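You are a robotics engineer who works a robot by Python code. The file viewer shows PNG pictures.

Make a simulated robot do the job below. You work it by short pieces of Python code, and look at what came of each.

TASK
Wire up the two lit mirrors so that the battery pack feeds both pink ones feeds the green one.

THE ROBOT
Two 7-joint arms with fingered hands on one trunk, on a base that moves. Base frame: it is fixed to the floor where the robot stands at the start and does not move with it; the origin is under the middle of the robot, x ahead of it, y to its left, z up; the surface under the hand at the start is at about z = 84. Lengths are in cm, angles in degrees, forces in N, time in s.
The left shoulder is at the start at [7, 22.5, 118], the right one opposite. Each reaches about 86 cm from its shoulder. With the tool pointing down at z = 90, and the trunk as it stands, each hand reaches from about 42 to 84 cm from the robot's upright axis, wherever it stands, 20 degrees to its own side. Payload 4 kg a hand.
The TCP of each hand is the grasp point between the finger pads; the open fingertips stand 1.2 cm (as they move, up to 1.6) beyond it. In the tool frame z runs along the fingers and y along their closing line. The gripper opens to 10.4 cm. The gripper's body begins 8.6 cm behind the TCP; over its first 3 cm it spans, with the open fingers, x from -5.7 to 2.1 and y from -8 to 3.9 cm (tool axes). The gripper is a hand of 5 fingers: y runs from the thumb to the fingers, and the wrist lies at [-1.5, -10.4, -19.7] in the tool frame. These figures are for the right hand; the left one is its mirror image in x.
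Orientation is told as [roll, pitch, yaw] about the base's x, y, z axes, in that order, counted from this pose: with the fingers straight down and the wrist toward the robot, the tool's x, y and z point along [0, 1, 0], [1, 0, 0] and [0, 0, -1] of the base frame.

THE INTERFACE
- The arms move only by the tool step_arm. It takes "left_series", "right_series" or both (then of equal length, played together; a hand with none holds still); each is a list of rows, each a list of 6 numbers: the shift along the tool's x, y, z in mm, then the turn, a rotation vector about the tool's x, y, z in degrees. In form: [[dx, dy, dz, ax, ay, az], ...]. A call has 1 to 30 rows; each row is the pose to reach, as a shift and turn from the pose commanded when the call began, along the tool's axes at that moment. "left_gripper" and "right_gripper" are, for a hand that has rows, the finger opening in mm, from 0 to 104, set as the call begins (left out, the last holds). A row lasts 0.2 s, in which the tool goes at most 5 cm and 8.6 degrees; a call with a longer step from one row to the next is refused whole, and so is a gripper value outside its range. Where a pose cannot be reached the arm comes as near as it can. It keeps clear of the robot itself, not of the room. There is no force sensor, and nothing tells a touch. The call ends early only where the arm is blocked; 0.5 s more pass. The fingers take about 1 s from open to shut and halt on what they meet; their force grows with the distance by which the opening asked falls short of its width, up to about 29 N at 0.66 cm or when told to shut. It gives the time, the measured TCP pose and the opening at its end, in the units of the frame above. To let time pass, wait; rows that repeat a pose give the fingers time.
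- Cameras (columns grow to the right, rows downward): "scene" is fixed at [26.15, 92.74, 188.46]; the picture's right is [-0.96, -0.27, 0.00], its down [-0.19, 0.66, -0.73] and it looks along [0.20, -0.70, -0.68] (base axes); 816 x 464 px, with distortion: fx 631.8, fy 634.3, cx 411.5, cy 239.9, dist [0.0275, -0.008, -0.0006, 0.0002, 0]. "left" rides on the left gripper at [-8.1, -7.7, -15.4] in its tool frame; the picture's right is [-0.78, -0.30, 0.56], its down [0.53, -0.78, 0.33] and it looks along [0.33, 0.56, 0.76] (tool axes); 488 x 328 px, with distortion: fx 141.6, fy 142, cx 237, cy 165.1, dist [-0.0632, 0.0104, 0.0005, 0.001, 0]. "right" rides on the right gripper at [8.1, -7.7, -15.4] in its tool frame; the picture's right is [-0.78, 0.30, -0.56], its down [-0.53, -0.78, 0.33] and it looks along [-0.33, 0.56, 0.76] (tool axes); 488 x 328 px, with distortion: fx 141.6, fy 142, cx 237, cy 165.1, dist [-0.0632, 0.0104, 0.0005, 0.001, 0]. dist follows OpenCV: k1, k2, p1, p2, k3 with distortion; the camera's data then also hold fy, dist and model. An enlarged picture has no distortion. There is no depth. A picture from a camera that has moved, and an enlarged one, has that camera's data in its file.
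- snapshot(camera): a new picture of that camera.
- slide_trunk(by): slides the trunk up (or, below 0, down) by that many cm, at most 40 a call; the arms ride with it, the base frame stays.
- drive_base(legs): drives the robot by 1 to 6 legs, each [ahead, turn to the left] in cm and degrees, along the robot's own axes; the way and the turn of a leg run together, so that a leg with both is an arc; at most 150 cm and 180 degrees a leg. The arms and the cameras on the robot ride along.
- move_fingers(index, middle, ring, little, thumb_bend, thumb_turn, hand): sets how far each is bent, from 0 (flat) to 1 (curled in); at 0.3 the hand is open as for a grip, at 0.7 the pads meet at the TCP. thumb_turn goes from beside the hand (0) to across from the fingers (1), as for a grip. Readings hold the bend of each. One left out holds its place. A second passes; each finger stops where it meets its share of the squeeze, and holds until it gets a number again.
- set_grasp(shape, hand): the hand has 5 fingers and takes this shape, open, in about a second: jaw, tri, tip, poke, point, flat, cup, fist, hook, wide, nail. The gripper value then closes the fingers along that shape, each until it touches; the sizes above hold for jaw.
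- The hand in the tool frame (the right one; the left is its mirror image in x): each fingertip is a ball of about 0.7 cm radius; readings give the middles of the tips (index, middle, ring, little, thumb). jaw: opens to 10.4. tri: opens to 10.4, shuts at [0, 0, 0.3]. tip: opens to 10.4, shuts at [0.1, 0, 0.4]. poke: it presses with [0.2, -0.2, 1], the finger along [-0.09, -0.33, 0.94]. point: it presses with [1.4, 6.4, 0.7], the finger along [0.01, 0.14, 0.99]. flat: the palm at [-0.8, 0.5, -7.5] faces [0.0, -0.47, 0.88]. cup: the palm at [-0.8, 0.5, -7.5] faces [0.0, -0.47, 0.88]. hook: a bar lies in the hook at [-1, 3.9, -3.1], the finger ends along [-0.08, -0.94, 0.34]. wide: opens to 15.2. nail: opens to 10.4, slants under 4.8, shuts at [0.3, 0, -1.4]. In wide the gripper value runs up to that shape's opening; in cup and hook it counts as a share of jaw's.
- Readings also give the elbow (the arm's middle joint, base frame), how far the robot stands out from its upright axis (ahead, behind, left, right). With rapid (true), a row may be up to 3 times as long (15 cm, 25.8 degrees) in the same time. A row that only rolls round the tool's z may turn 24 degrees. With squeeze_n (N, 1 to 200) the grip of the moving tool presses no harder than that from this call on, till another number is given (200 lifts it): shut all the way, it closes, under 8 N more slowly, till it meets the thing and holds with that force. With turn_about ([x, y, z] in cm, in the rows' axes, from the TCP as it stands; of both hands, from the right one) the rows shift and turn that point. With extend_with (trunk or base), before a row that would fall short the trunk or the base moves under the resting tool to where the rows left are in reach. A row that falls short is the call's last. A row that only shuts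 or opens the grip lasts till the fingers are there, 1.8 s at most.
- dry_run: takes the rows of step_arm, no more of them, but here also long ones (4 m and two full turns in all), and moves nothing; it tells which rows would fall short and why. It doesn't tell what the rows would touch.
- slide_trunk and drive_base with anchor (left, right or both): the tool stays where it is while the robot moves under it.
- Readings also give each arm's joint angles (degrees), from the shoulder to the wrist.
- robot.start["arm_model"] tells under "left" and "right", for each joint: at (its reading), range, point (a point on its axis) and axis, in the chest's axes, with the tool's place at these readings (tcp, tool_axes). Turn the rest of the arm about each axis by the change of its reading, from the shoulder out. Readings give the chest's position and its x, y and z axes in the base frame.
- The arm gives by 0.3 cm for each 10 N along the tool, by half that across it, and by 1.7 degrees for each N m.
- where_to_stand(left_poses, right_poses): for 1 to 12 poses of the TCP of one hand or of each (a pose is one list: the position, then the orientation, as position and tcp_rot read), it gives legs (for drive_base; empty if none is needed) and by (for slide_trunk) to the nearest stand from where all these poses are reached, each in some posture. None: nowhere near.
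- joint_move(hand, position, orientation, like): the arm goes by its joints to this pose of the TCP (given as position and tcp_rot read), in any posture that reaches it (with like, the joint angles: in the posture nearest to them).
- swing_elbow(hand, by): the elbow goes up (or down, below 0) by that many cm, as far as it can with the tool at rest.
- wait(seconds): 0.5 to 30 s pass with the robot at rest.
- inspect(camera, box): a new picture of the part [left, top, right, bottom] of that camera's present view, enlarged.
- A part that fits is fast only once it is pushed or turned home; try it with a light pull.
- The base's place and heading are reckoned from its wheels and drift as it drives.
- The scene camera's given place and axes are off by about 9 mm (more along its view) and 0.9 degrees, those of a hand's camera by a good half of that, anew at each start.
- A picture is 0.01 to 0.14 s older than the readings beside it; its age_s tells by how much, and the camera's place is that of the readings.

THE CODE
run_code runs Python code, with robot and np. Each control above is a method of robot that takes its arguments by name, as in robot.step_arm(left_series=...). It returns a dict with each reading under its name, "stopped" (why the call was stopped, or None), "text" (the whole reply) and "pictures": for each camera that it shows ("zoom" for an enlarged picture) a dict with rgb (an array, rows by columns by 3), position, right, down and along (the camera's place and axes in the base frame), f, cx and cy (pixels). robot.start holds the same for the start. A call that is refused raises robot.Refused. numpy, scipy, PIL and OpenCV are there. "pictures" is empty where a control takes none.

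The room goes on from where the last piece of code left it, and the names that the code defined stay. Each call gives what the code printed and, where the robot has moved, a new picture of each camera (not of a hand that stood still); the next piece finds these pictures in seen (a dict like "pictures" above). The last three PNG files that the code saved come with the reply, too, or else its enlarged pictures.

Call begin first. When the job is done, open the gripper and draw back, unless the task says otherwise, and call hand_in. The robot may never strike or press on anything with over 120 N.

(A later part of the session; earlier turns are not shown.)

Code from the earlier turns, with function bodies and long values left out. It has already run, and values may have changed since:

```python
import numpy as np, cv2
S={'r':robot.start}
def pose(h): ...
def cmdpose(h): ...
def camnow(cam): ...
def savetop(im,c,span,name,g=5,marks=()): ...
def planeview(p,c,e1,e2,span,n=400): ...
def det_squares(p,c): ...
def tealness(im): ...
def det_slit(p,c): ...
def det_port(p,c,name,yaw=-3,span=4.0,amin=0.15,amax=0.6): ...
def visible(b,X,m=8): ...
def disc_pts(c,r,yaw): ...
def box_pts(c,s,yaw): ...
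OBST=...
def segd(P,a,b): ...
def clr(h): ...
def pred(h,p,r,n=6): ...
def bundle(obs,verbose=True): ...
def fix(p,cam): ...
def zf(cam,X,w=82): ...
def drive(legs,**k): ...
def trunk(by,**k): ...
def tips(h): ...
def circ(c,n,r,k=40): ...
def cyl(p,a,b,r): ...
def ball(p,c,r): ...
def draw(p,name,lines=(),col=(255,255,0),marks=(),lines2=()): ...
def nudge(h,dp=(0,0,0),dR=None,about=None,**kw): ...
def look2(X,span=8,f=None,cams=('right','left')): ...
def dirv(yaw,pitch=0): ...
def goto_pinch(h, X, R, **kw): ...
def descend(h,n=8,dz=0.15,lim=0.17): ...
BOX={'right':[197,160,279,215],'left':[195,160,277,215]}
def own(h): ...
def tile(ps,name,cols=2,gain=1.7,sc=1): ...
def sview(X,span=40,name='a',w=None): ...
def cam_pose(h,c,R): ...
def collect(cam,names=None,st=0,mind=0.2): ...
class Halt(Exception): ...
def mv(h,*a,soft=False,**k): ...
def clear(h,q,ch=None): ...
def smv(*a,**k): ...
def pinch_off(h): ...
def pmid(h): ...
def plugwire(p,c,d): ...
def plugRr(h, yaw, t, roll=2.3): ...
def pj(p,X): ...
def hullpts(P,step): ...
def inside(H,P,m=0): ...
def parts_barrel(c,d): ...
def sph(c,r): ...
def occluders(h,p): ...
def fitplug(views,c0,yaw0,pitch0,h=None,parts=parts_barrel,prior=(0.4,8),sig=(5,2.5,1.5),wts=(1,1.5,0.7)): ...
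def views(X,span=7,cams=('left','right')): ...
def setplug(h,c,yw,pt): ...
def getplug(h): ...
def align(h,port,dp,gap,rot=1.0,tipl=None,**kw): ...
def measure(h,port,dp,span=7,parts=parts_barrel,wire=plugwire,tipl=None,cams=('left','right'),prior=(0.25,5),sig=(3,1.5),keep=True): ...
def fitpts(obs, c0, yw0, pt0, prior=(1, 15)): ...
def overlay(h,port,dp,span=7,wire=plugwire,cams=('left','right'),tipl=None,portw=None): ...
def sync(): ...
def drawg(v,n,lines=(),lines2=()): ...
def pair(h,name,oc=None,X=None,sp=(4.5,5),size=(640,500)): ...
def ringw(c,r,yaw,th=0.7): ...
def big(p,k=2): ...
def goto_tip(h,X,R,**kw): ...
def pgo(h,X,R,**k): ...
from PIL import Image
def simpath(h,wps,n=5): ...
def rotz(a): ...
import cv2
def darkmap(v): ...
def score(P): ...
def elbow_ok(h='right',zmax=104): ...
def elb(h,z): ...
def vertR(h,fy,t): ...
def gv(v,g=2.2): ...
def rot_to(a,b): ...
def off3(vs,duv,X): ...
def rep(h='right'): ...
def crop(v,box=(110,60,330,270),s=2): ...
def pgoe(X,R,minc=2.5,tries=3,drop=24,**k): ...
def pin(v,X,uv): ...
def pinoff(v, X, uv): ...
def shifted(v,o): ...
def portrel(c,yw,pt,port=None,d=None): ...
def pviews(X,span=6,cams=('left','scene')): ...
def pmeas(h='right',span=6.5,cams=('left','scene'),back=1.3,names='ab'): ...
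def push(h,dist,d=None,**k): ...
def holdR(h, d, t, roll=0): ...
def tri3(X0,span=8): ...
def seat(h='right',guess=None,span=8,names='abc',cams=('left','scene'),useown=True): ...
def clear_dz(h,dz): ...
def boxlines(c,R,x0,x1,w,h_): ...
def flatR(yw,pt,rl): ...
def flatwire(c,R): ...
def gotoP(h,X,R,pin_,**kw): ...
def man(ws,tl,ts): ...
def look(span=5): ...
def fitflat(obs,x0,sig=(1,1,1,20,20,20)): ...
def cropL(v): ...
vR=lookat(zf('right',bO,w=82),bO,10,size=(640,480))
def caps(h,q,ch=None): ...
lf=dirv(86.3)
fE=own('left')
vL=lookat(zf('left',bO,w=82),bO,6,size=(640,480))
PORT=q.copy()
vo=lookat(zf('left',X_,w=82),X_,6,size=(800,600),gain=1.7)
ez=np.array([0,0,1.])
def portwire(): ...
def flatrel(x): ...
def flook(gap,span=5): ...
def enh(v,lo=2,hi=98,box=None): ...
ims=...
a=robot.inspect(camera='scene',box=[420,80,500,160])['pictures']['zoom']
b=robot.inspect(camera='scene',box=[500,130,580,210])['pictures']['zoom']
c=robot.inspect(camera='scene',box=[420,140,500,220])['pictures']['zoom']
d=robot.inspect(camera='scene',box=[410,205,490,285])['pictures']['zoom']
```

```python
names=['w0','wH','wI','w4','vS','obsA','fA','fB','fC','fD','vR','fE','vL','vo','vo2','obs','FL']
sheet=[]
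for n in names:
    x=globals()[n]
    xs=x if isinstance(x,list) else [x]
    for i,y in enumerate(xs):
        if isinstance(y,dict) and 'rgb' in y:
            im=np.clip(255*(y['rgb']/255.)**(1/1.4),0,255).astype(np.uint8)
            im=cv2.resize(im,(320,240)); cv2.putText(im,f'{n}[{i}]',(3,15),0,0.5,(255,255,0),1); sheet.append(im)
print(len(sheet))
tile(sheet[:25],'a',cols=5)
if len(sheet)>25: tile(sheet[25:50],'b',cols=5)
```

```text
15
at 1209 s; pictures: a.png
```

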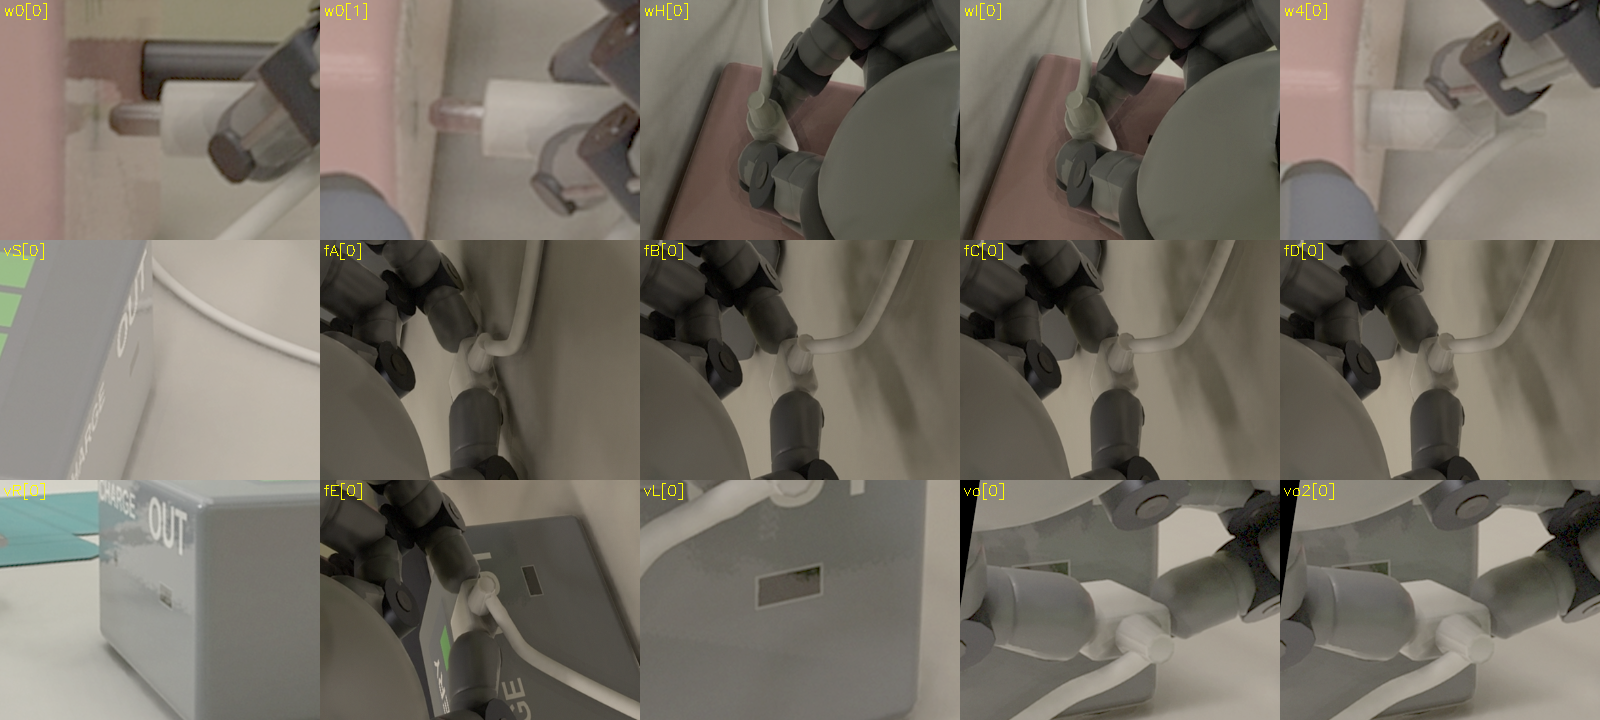

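```python
def big(v,box,sc=5,lo=0.5,hi=99.5):
    g=v['rgb'][box[1]:box[3],box[0]:box[2]].astype(float)
    a,b=np.percentile(g,[lo,hi]); g=np.clip((g-a)/(b-a)*255,0,255).astype(np.uint8)
    return cv2.resize(g,(640,480),interpolation=cv2.INTER_CUBIC)
print(vL['rgb'].shape,vR['rgb'].shape,fE['rgb'].shape if isinstance(fE,dict) else None, vL['position'],vR['position'])
def bx(v,u,w,hw):
    H,W=v['rgb'].shape[:2]; u=u*W; w=w*H; hw=hw*W
    return [int(u-hw),int(w-hw*.75),int(u+hw),int(w+hw*.75)]
tile([big(vL,bx(vL,149/320,107/240,0.16)),big(vR,bx(vR,166/320,116/240,0.08)),big(fE,bx(fE,211/320,101/240,0.09)),big(vo,bx(vo,80/320,100/240,0.16))],'a')
```

```text
(480, 640, 3) (480, 640, 3) (327, 488, 3) [24.05 -1.52 98.01] [ 30.67 -49.47  96.58]
at 1209 s; pictures: a.png
```

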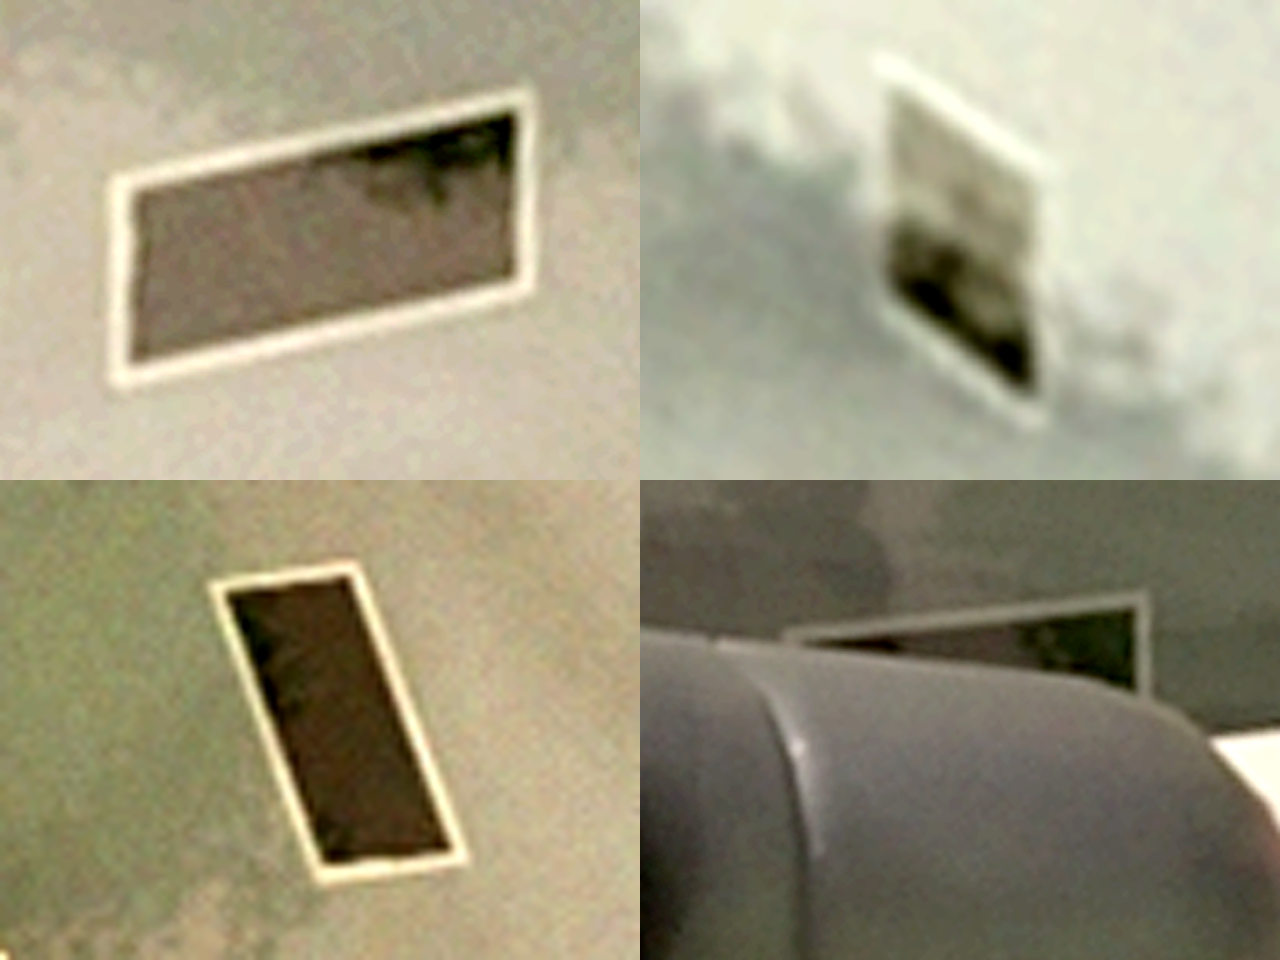

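```python
vs_=pviews(np.array([46.5,-11.5,89]),22,cams=('scene',))[0]
Image.fromarray(cv2.resize(np.clip(255*(vs_['rgb']/255.)**(1/1.3),0,255).astype(np.uint8),None,fx=2,fy=2,interpolation=cv2.INTER_CUBIC)).save('a.png')
print(BOX, OBST if len(str(OBST))<1500 else str(OBST)[:1500])
```

```text
{'right': [197, 160, 279, 215], 'left': [195, 160, 277, 215]} {'gring': array([[ 30.76, -16.11, 104.6 ],
       [ 30.75, -16.31, 106.34],
       [ 30.72, -16.88, 107.98],
       [ 30.67, -17.81, 109.46],
       [ 30.6 , -19.04, 110.7 ],
       [ 30.53, -20.52, 111.63],
       [ 30.44, -22.17, 112.2 ],
       [ 30.35, -23.9 , 112.4 ],
       [ 30.26, -25.63, 112.2 ],
       [ 30.17, -27.28, 111.63],
       [ 30.1 , -28.76, 110.7 ],
       [ 30.03, -29.99, 109.46],
       [ 29.98, -30.92, 107.98],
       [ 29.95, -31.49, 106.34],
       [ 29.94, -31.69, 104.6 ],
       [ 29.95, -31.49, 102.86],
       [ 29.98, -30.92, 101.22],
       [ 30.03, -29.99,  99.74],
       [ 30.1 , -28.76,  98.5 ],
       [ 30.17, -27.28,  97.57],
       [ 30.26, -25.63,  97.  ],
       [ 30.35, -23.9 ,  96.8 ],
       [ 30.44, -22.17,  97.  ],
       [ 30.53, -20.52,  97.57],
       [ 30.6 , -19.04,  98.5 ],
       [ 30.67, -17.81,  99.74],
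       [ 30.72, -16.88, 101.22],
       [ 30.75, -16.31, 102.86],
       [ 30.59, -19.23, 104.6 ],
       [ 30.59, -19.34, 105.64],
       [ 30.57, -19.69, 106.63],
       [ 30.54, -20.25, 107.52],
       [ 30.5 , -20.99, 108.26],
       [ 30.46, -21.87, 108.82],
       [ 30.4 , -22.86, 109.16],
       [ 30.35, -23.9 , 109.28],
       [ 30.3 , -24.94, 109.16],
       [ 30.24, -25.93, 108.82],
       [ 30.2 , -26.81, 108.26],
       [ 30.16, -27.55, 107.52],
       [ 30.13, -28.11, 106.63],
       [ 30.11, -28.46, 105.64],
       [ 30.11, -28.57, 104.6 ],
       [ 30.11, -28.46, 103.56],
       [ 30.13, -28.11, 102.57],
at 1209 s; pictures: a.png
```

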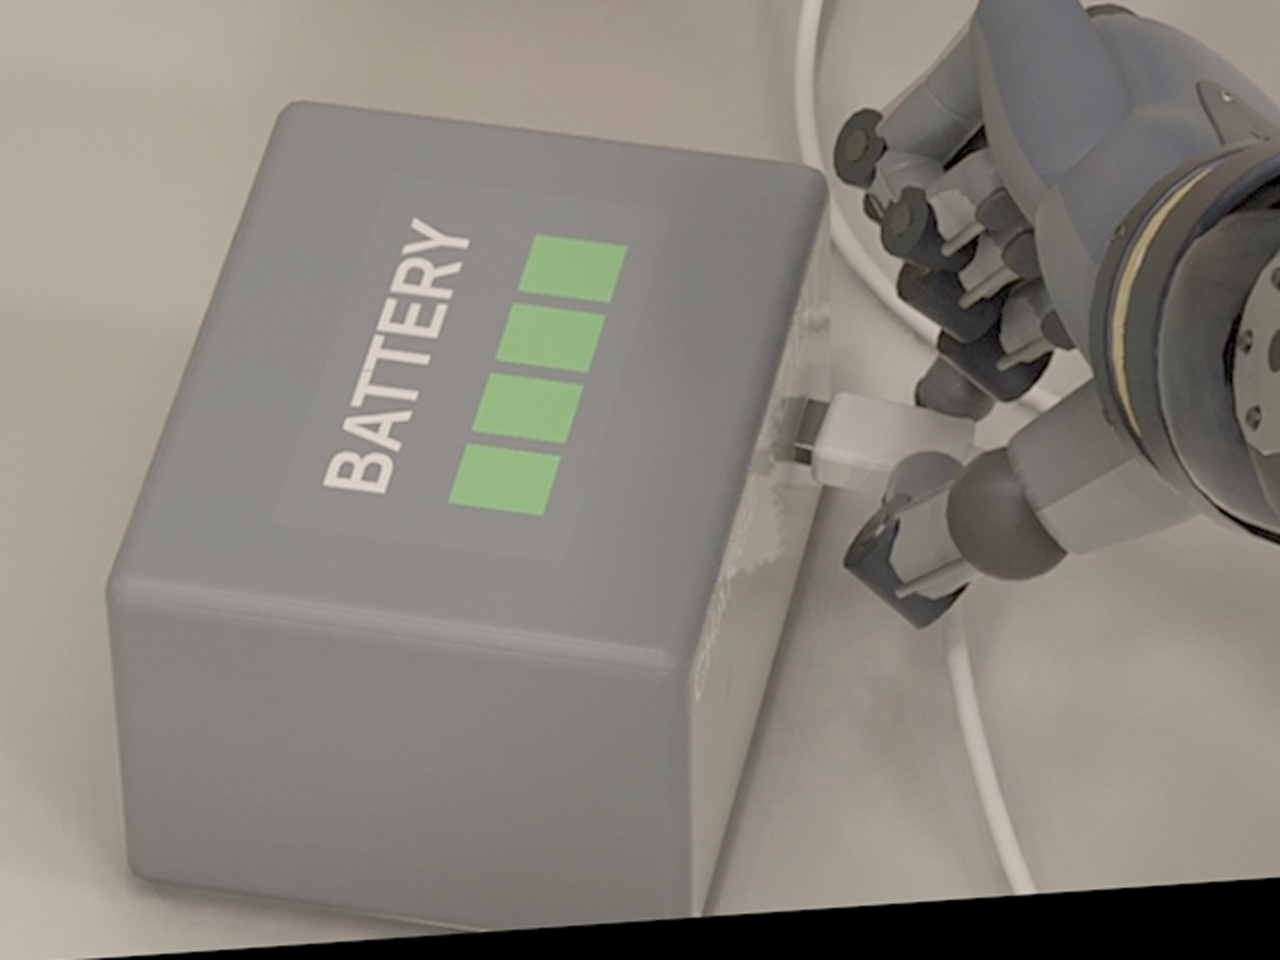

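```python
def bp(v,u,w,z):
    d=(u-v['cx'])/v['f']*v['right']+(w-v['cy'])/v['f']*v['down']+v['along']
    return v['position']+d*(z-v['position'][2])/d[2]
for z_ in (92.0,):
    P=[bp(vs_,u/2,w/2,z_) for u,w in ((537,235),(628,246),(543,515),(449,502))]
    print(np.round(P,2))
    for i,j in ((0,3),(1,2),(1,0),(2,3)):
        d=P[j]-P[i]; print(np.degrees(np.arctan2(d[1],d[0])))
    C=[bp(vs_,u/2,w/2,z_) for u,w in ((287,98),(828,167),(685,668),(105,590))]
    print(np.round(C,2))
    for i,j in ((0,3),(1,2),(1,0),(2,3)):
        d=C[j]-C[i]; print(np.degrees(np.arctan2(d[1],d[0])), np.linalg.norm(d))
print(bp(vs_,130/2,880/2,84.2), bp(vs_,700/2,925/2,84.2))
print(OBST.keys()); print(clr('left')); print(clr('right'))
```

```text
[[ 48.77 -14.09  92.  ]
 [ 47.18 -14.1   92.  ]
 [ 47.37  -7.28  92.  ]
 [ 48.96  -7.31  92.  ]]
88.37437726138857
88.42959348085029
0.07325882211187071
-0.9697924360635611
[[ 53.75 -16.84  92.  ]
 [ 44.14 -16.73  92.  ]
 [ 44.42  -4.15  92.  ]
 [ 54.12  -4.24  92.  ]]
88.30723908222903 12.603672041131132
88.71873572222962 12.580598881080565
-0.6206259053000873 9.614610278967394
-0.4925028827123802 9.705409246443743
[54.23 -5.1  84.2 ] [44.42 -5.81 84.2 ]
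dict_keys(['gring', 'pring', 'gbase', 'pbase', 'bat'])
[(0.6, 'pip', 'bat'), (0.7, 'tips', 'bat'), (1.3, 'thumb', 'bat')]
[(4.8, 'fore', 'rwall'), (5.7, 'wrist', 'rwall'), (6.1, 'knuck', 'gring')]
at 1209 s; pictures: none, as the robot has not moved
```

```python
PORT0=PORT.copy()
BY=-1.5
dp=dirv(BY); lf=dirv(BY+90)
PORT=np.array([43.99,-14.0,88.15])
def flook(gap,span=5):
    ws=pviews(PORT-1.0*dp,span,cams=('right','scene'))
    c_=PORT-(gap+2.175)*dp
    for v,n in zip(ws,'ab'): draw(v,n,lines=flatwire(c_,flatR(BY,0,0)),lines2=portwire())
    return ws
ws=flook(-0.56,span=6); tile(ws,'c',gain=1.1)
print(pose('left')[0],cmdpose('left')[0]); print(np.round(tips('left'),2))
```

```text
[ 42.8  -14.17  87.55] [ 42.95 -14.04  87.56]
[[ 41.52 -15.2   88.34]
 [ 39.49 -13.25  92.41]
 [ 40.34 -13.09  94.01]
 [ 40.74 -13.05  95.25]
 [ 41.66 -12.5   88.42]]
at 1209 s; pictures: a.png, b.png, c.png
```

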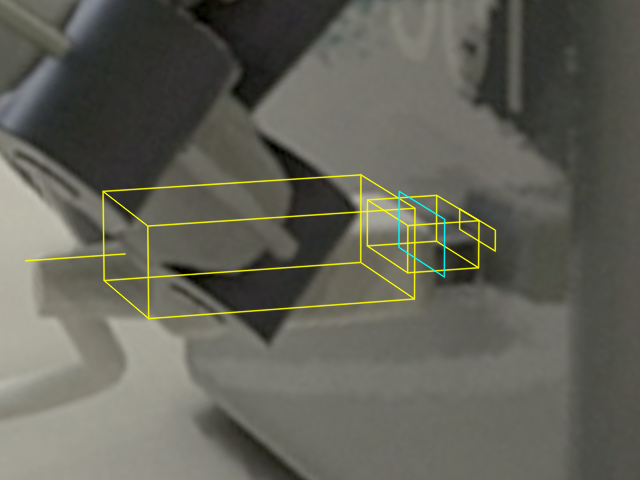

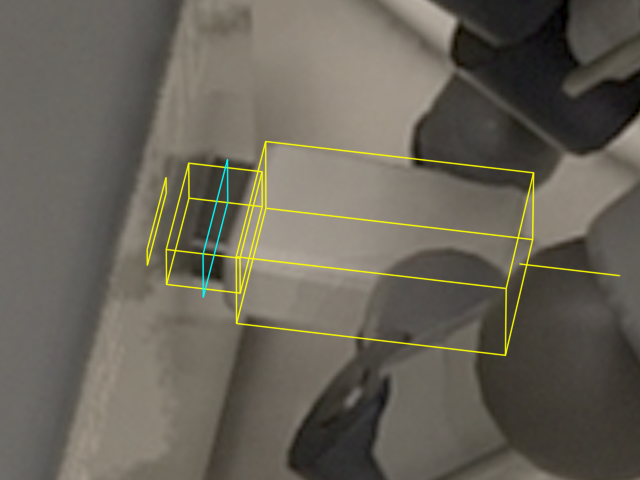

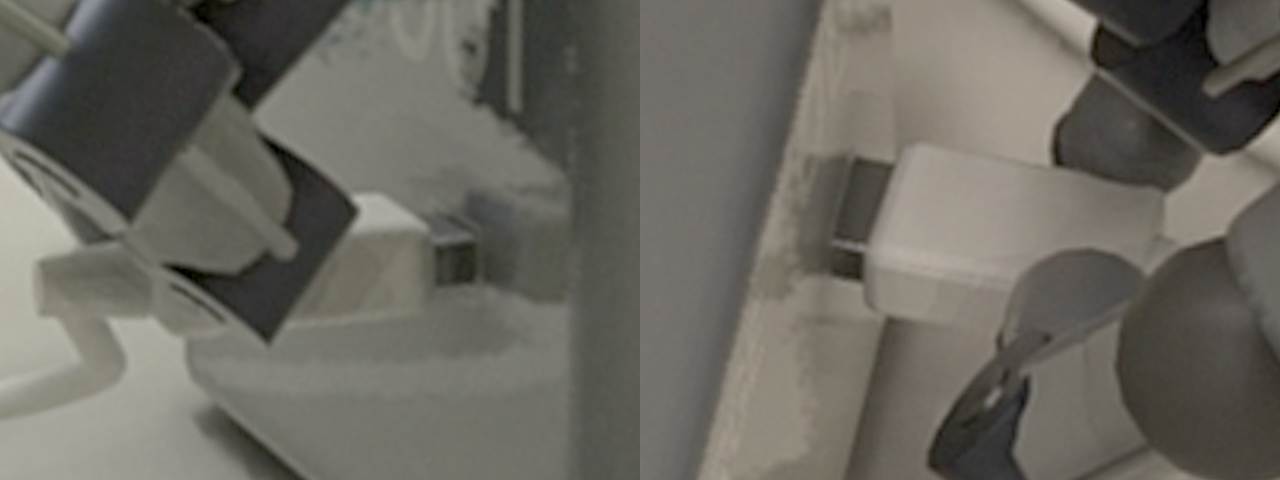

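```python
def clall(h,names=('gring','gbase')):
    q=S['r'][h+'_joint angles']; out=[]
    for k,(a,b,r) in caps(h,q,None).items():
        for o in names: out.append((round(float(segd(OBST[o],a,b)-r-(0.8 if 'ring' in o else 0)),1),k,o))
    return sorted(out)[:5]
print(clall('left'))
from scipy.spatial.transform import Rotation as Rot_
def rotv(ax,deg): return Rot_.from_rotvec(np.radians(deg)*np.array(ax,float)).as_matrix()
def pinchL(): return tips('left')[[0,4]].mean(0)-np.array([0,0,0.2])
ims=[]
nudge('left',-0.15*lf+np.array([0,0,0.1]),dR=rotv(ez,2),about=pinchL(),step=0.15,quiet=True)
push('left',0.25)
ws=flook(-0.56,span=6); ims+=ws
print(pose('left')[0],cmdpose('left')[0])
tile(ims,'c',gain=1.1)
```

```text
[(2.1, 'knuck', 'gbase'), (2.4, 'prox', 'gbase'), (4.7, 'wrist', 'gbase'), (5.1, 'pip', 'gbase'), (5.1, 'wrist', 'gring')]
cmd-meas along 0.44 [ 0.44 -0.01  0.11]
t 1210.5 open 1.01 [-0.37  1.19 -1.33 -0.36 -1.5  -1.56]
[ 42.76 -14.15  87.55] [ 43.2  -14.16  87.66]
at 1210 s; pictures: scene, a.png, b.png, c.png
```

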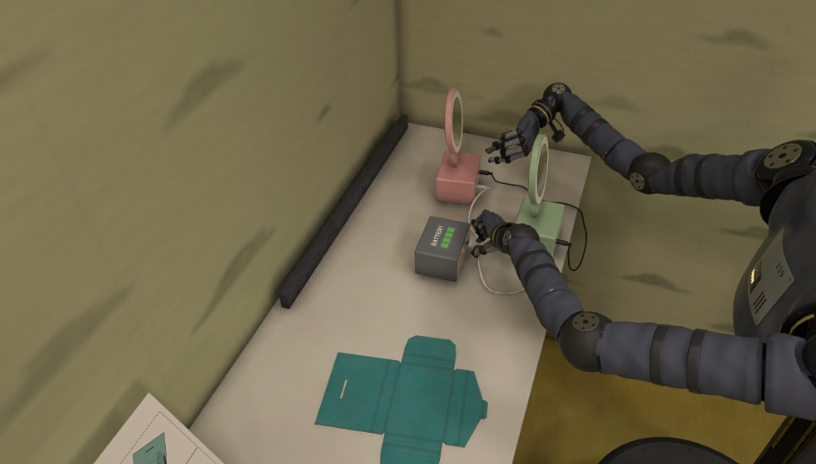

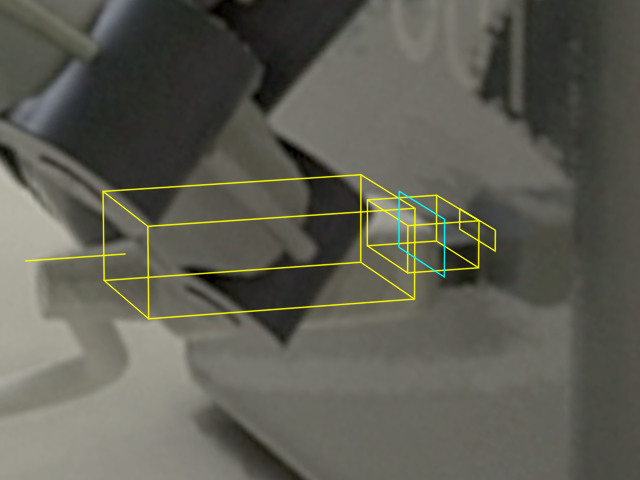

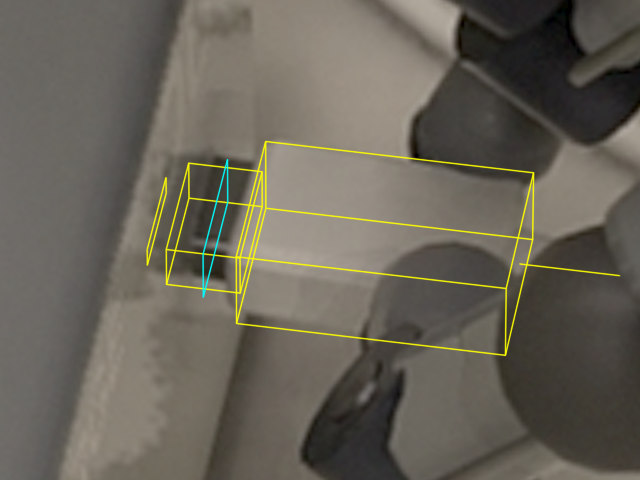

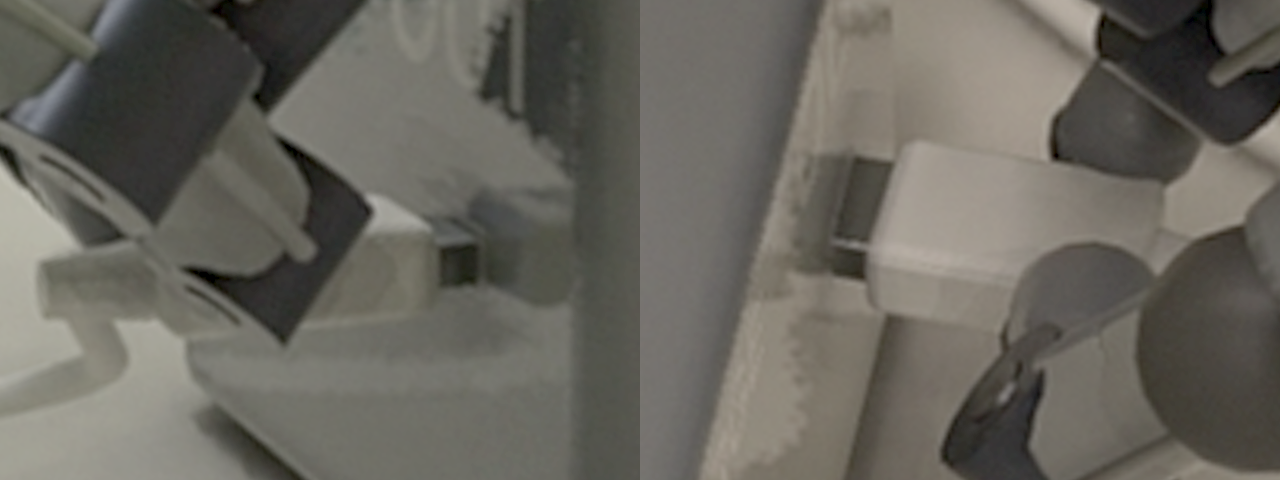

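```python
ims=[]
def st():
    e=cmdpose('left')[0]-pose('left')[0]; print(pose('left')[0],np.round(e,2),end=' '); rep('left')
nudge('left',np.array([0,0,0.06]),dR=rotv(dp,-5),about=pinchL(),quiet=True); st()
ws=flook(-0.56,span=6); ims+=ws
nudge('left',dR=rotv(dp,5),about=pinchL(),quiet=True); st()
nudge('left',dR=rotv(dp,4),about=pinchL(),quiet=True); st(); print(clall('left')[:2])
ws=flook(-0.56,span=6); ims+=ws
tile(ims,'c',gain=1.1)
```

```text
[ 42.85 -14.34  87.72] [0.35 0.13 0.02] t 1211.0 open 1.02 [-0.26  1.25 -1.32 -0.36 -1.5  -1.56]
[ 42.9  -14.34  87.75] [ 0.3   0.19 -0.03] t 1211.7 open 1.02 [-0.34  1.23 -1.31 -0.43 -1.54 -1.57]
[ 42.9  -14.11  87.72] [ 0.3  -0.   -0.02] t 1212.4 open 1.04 [-0.34  1.23 -1.31 -0.34 -1.52 -1.6 ]
[(1.9, 'knuck', 'gbase'), (2.3, 'prox', 'gbase')]
at 1212 s; pictures: scene, left, a.png, b.png, c.png
```

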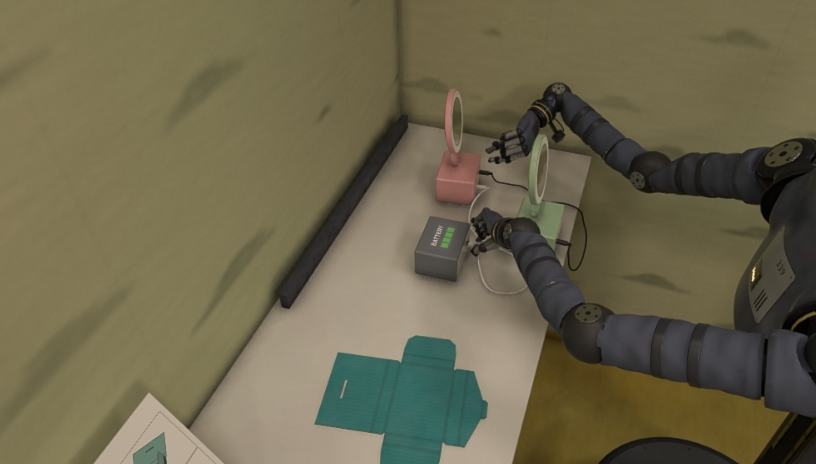

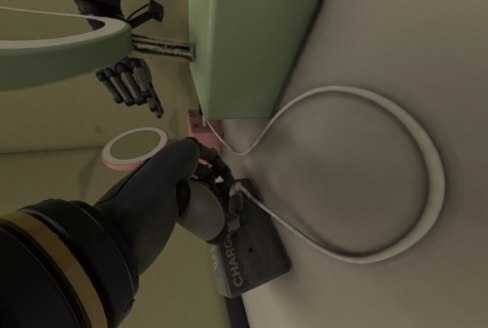

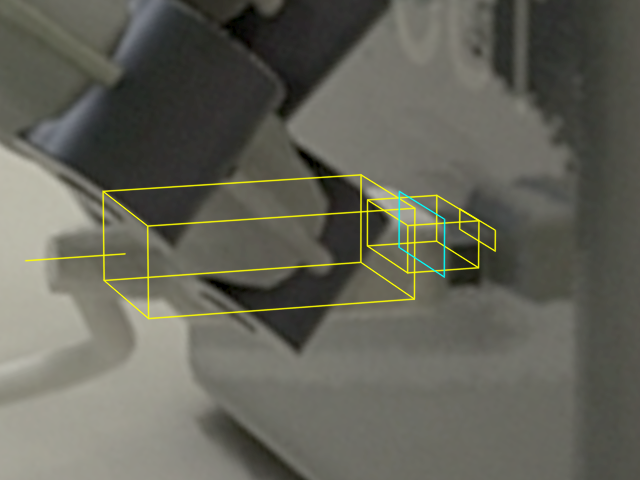

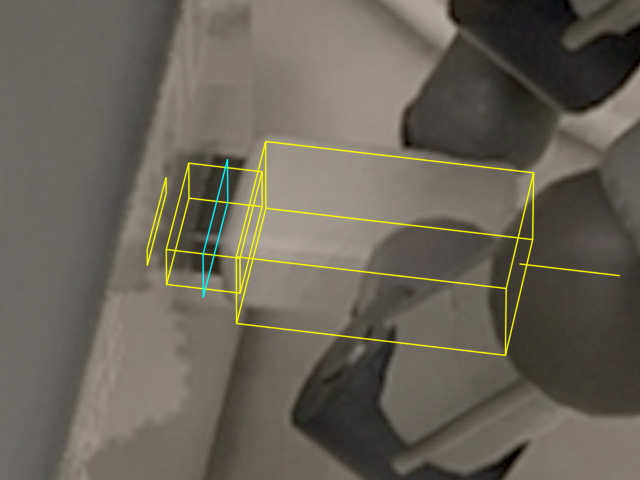

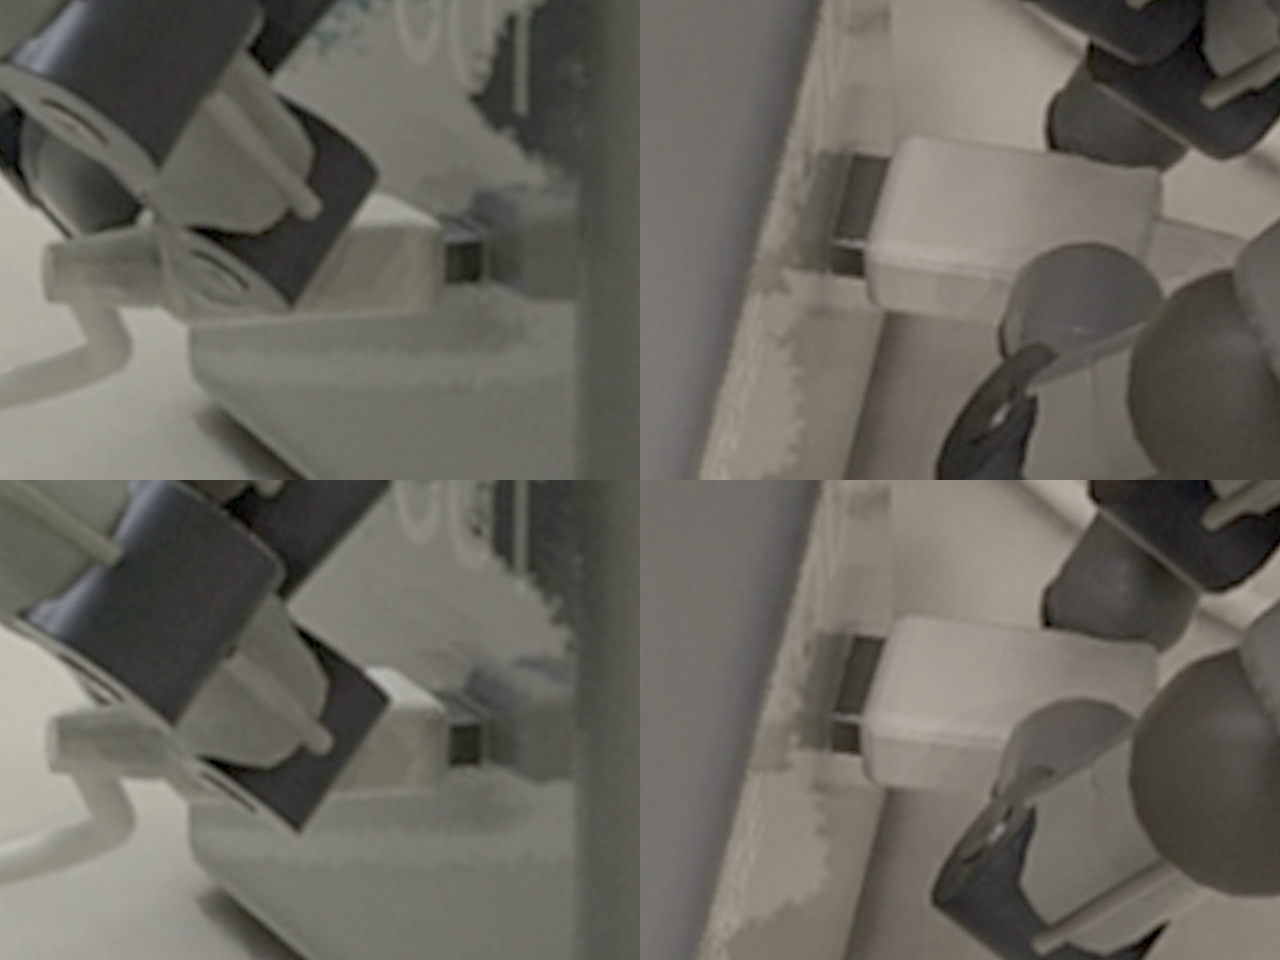

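```python
ims=[]
def topup(e0=0.48,mx=0.25):
    e=(cmdpose('left')[0]-pose('left')[0])@dp
    return float(np.clip(e0-e,0,mx))
for k in range(2):
    nudge('left',topup()*dp,dR=rotv(dp,-4),about=pinchL(),quiet=True); st()
    nudge('left',topup()*dp,dR=rotv(dp,-4),about=pinchL(),quiet=True); st()
    nudge('left',topup()*dp,dR=rotv(dp,4),about=pinchL(),quiet=True); st()
    nudge('left',topup()*dp,dR=rotv(dp,4),about=pinchL(),quiet=True); st()
    ws=flook(-0.65,span=6); ims+=ws
tile(ims,'c',gain=1.1)
```

```text
[ 42.94 -14.14  87.75] [ 0.44 -0.02 -0.03] t 1213.0 open 1.05 [-0.34  1.23 -1.31 -0.34 -1.52 -1.6 ]
[ 42.92 -14.3   87.81] [ 0.5   0.09 -0.07] t 1213.6 open 1.05 [-0.25  1.3  -1.32 -0.34 -1.52 -1.6 ]
[ 42.97 -14.27  87.85] [ 0.45  0.11 -0.13] t 1214.2 open 1.05 [-0.38  1.19 -1.27 -0.34 -1.52 -1.6 ]
[ 43.07 -14.31  87.73] [ 0.38  0.19 -0.03] t 1214.8 open 1.07 [-0.38  1.19 -1.27 -0.34 -1.52 -1.6 ]
[ 43.1  -14.33  87.81] [ 0.45  0.17 -0.09] t 1215.3 open 1.07 [-0.38  1.19 -1.27 -0.34 -1.52 -1.6 ]
[ 43.13 -14.37  87.79] [ 0.45  0.17 -0.05] t 1216.0 open 1.07 [-0.26  1.28 -1.3  -0.16 -1.53 -1.51]
[ 43.12 -14.31  87.74] [ 0.5   0.15 -0.02] t 1216.6 open 1.07 [-0.35  1.24 -1.3  -0.28 -1.56 -1.44]
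[ 43.14 -14.3   87.72] [ 0.48  0.18 -0.02] t 1217.2 open 1.07 [-0.35  1.24 -1.3  -0.28 -1.56 -1.44]
at 1217 s; pictures: scene, left, a.png, b.png, c.png
```

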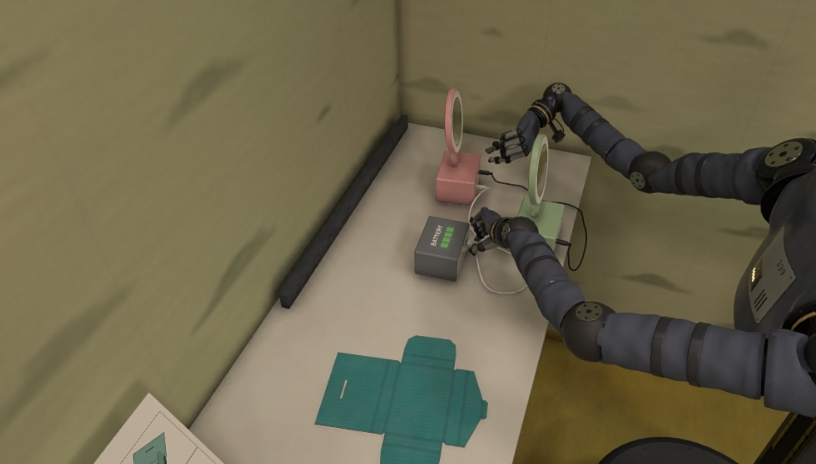

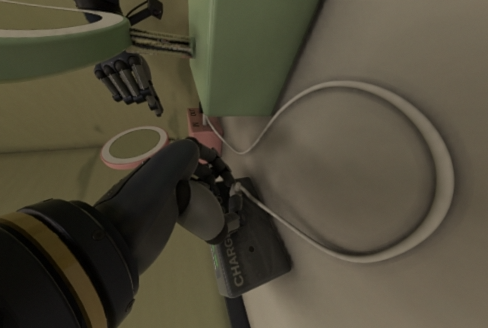

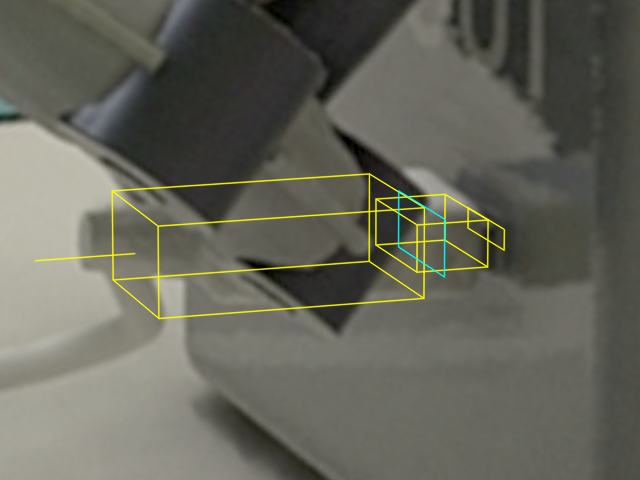

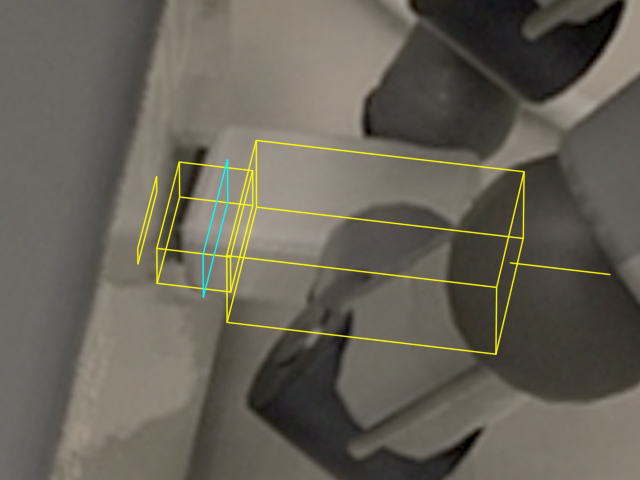

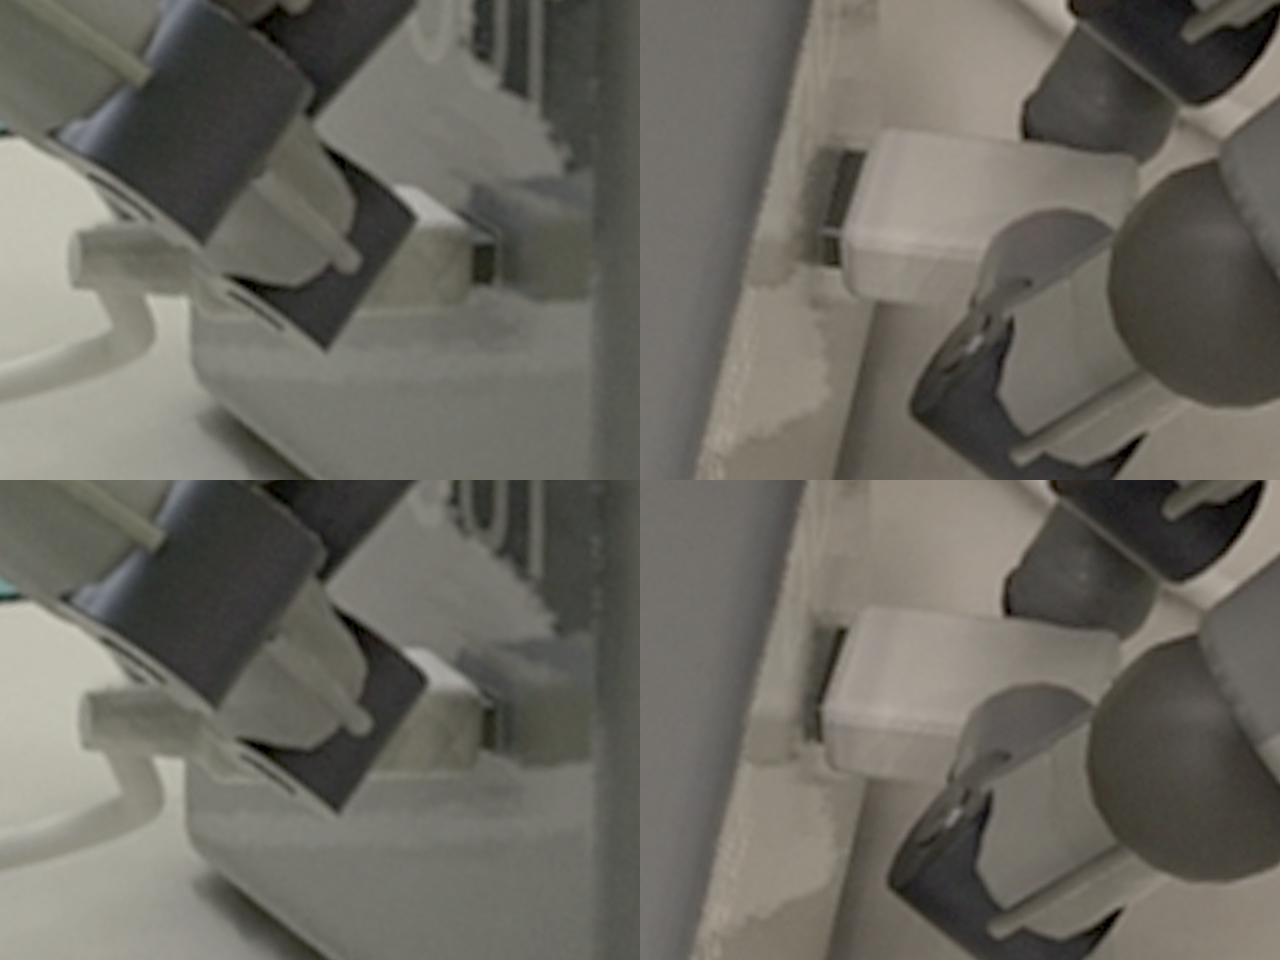

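```python
ims=[]
for k in range(2):
    nudge('left',topup()*dp-0.03*lf,dR=rotv(dp,-4),about=pinchL(),quiet=True); st()
    nudge('left',topup()*dp,dR=rotv(dp,-4),about=pinchL(),quiet=True); st()
    nudge('left',topup()*dp,dR=rotv(dp,4),about=pinchL(),quiet=True); st()
    nudge('left',topup()*dp,dR=rotv(dp,4),about=pinchL(),quiet=True); st()
    ws=flook(-0.9,span=6); ims+=ws
tile(ims,'c',gain=1.1)
```

```text
[ 43.14 -14.3   87.72] [ 0.48  0.11 -0.  ] t 1217.7 open 1.07 [-0.35  1.24 -1.3  -0.28 -1.56 -1.44]
[ 43.13 -14.31  87.7 ] [0.49 0.08 0.04] t 1218.3 open 1.07 [-0.29  1.22 -1.32 -0.27 -1.48 -1.55]
[ 43.16 -14.3   87.71] [0.46 0.12 0.01] t 1218.9 open 1.07 [-0.32  1.19 -1.29 -0.27 -1.48 -1.55]
[ 43.15 -14.43  87.71] [ 0.49  0.29 -0.01] t 1219.4 open 1.07 [-0.32  1.19 -1.29 -0.26 -1.48 -1.5 ]
[ 43.23 -14.3   87.72] [ 0.41  0.09 -0.  ] t 1220.0 open 1.07 [-0.32  1.19 -1.29 -0.21 -1.48 -1.53]
[ 43.24 -14.34  87.7 ] [0.47 0.08 0.04] t 1220.7 open 1.08 [-0.38  1.28 -1.28 -0.21 -1.48 -1.53]
[ 43.27 -14.33  87.71] [0.45 0.11 0.01] t 1221.3 open 1.07 [-0.34  1.23 -1.35 -0.28 -1.49 -1.48]
[ 43.27 -14.3   87.79] [ 0.48  0.13 -0.08] t 1221.8 open 1.08 [-0.34  1.23 -1.35 -0.28 -1.49 -1.48]
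at 1222 s; pictures: scene, a.png, b.png, c.png
```

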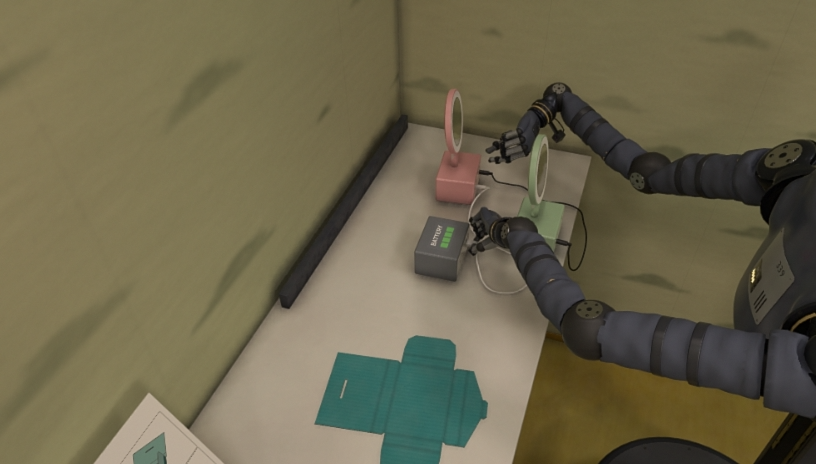

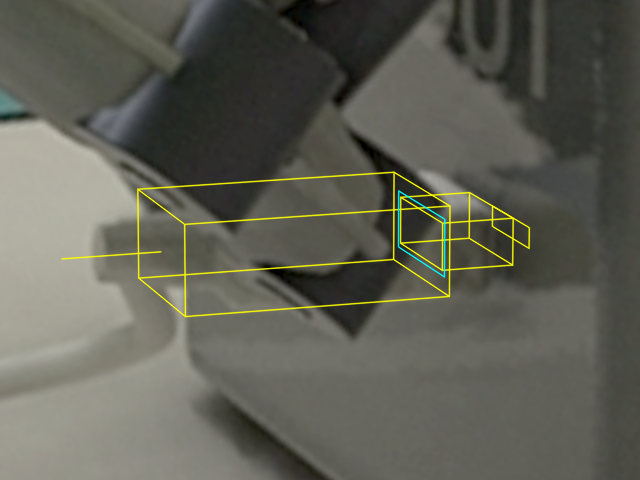

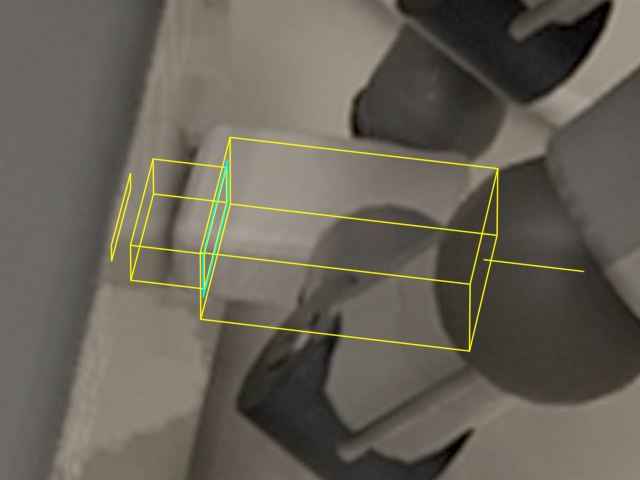

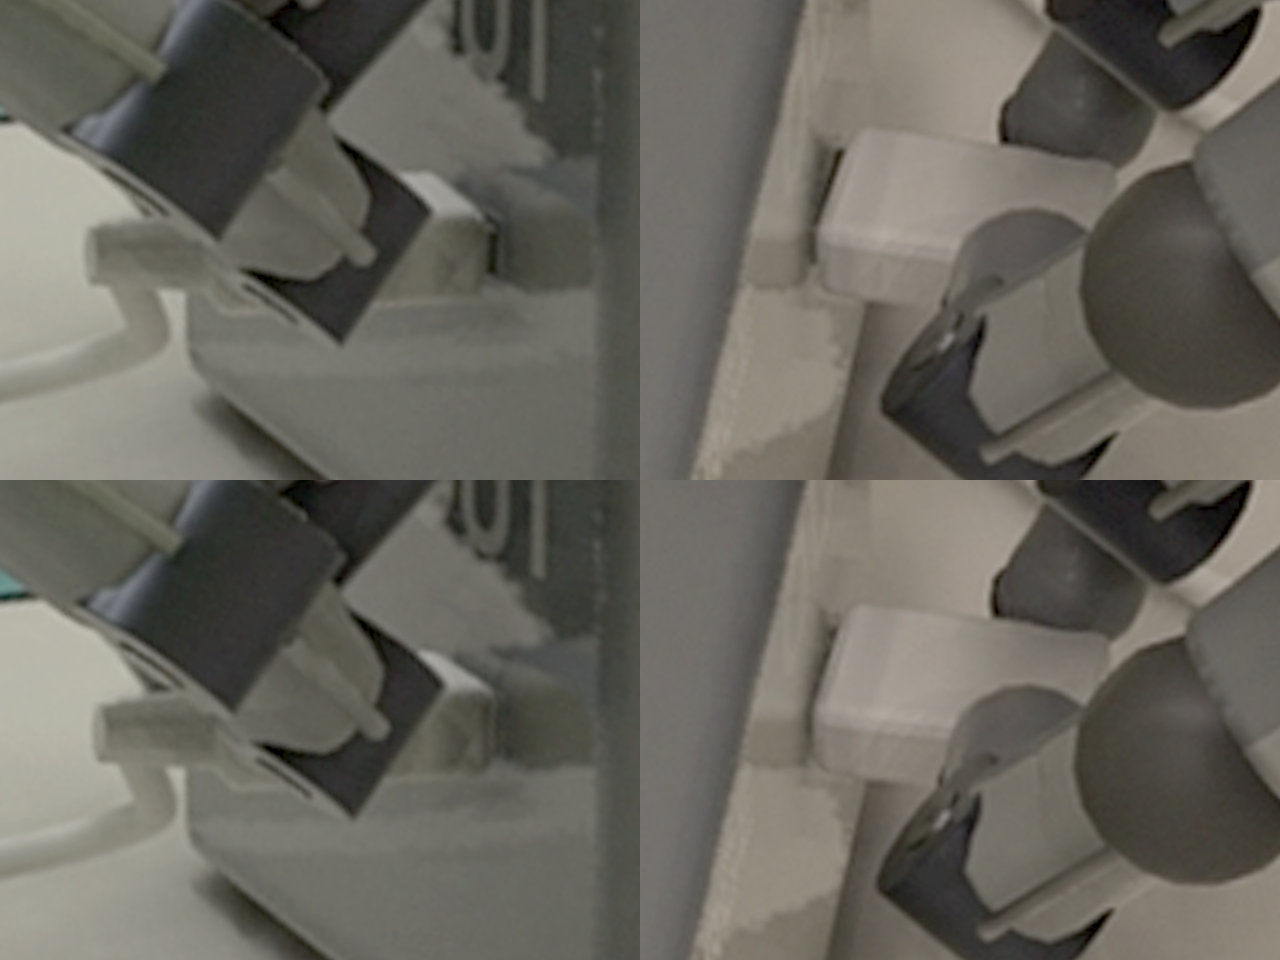

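```python
ims=[]
for k in range(2):
    nudge('left',topup(0.52)*dp-0.03*lf,dR=rotv(dp,-4),about=pinchL(),quiet=True); st()
    nudge('left',topup(0.52)*dp,dR=rotv(dp,-4),about=pinchL(),quiet=True); st()
    nudge('left',topup(0.52)*dp,dR=rotv(dp,4),about=pinchL(),quiet=True); st()
    if k==0: nudge('left',topup(0.52)*dp,dR=rotv(dp,4),about=pinchL(),quiet=True); st()
    ws=pviews(PORT+np.array([0,-0.1,0]),4,cams=('right','scene')); ims+=ws
tile(ims,'c',gain=1.1)
```

```text
[ 43.3  -14.35  87.82] [ 0.49  0.1  -0.1 ] t 1222.3 open 1.06 [-0.34  1.23 -1.35 -0.28 -1.49 -1.48]
[ 43.53 -14.31  87.77] [ 0.29  0.02 -0.03] t 1222.9 open 1.05 [-0.33  1.29 -1.29 -0.28 -1.49 -1.48]
[ 43.68 -14.45  87.7 ] [0.37 0.19 0.02] t 1223.4 open 1.04 [-0.29  1.22 -1.3  -0.28 -1.49 -1.48]
[ 43.72 -14.43  87.7 ] [0.49 0.21 0.01] t 1224.0 open 1.08 [-0.29  1.22 -1.3  -0.42 -1.56 -1.54]
[ 43.97 -14.3   87.75] [ 0.27  0.01 -0.03] t 1224.6 open 1.08 [-0.29  1.22 -1.3  -0.32 -1.45 -1.56]
[ 44.07 -14.42  87.68] [0.42 0.08 0.06] t 1225.1 open 1.06 [-0.29  1.36 -1.34 -0.13 -1.46 -1.52]
[ 44.41 -14.35  87.69] [0.18 0.06 0.04] t 1225.7 open 1.02 [-0.26  1.19 -1.34 -0.18 -1.48 -1.43]
at 1226 s; pictures: scene, left, c.png
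```

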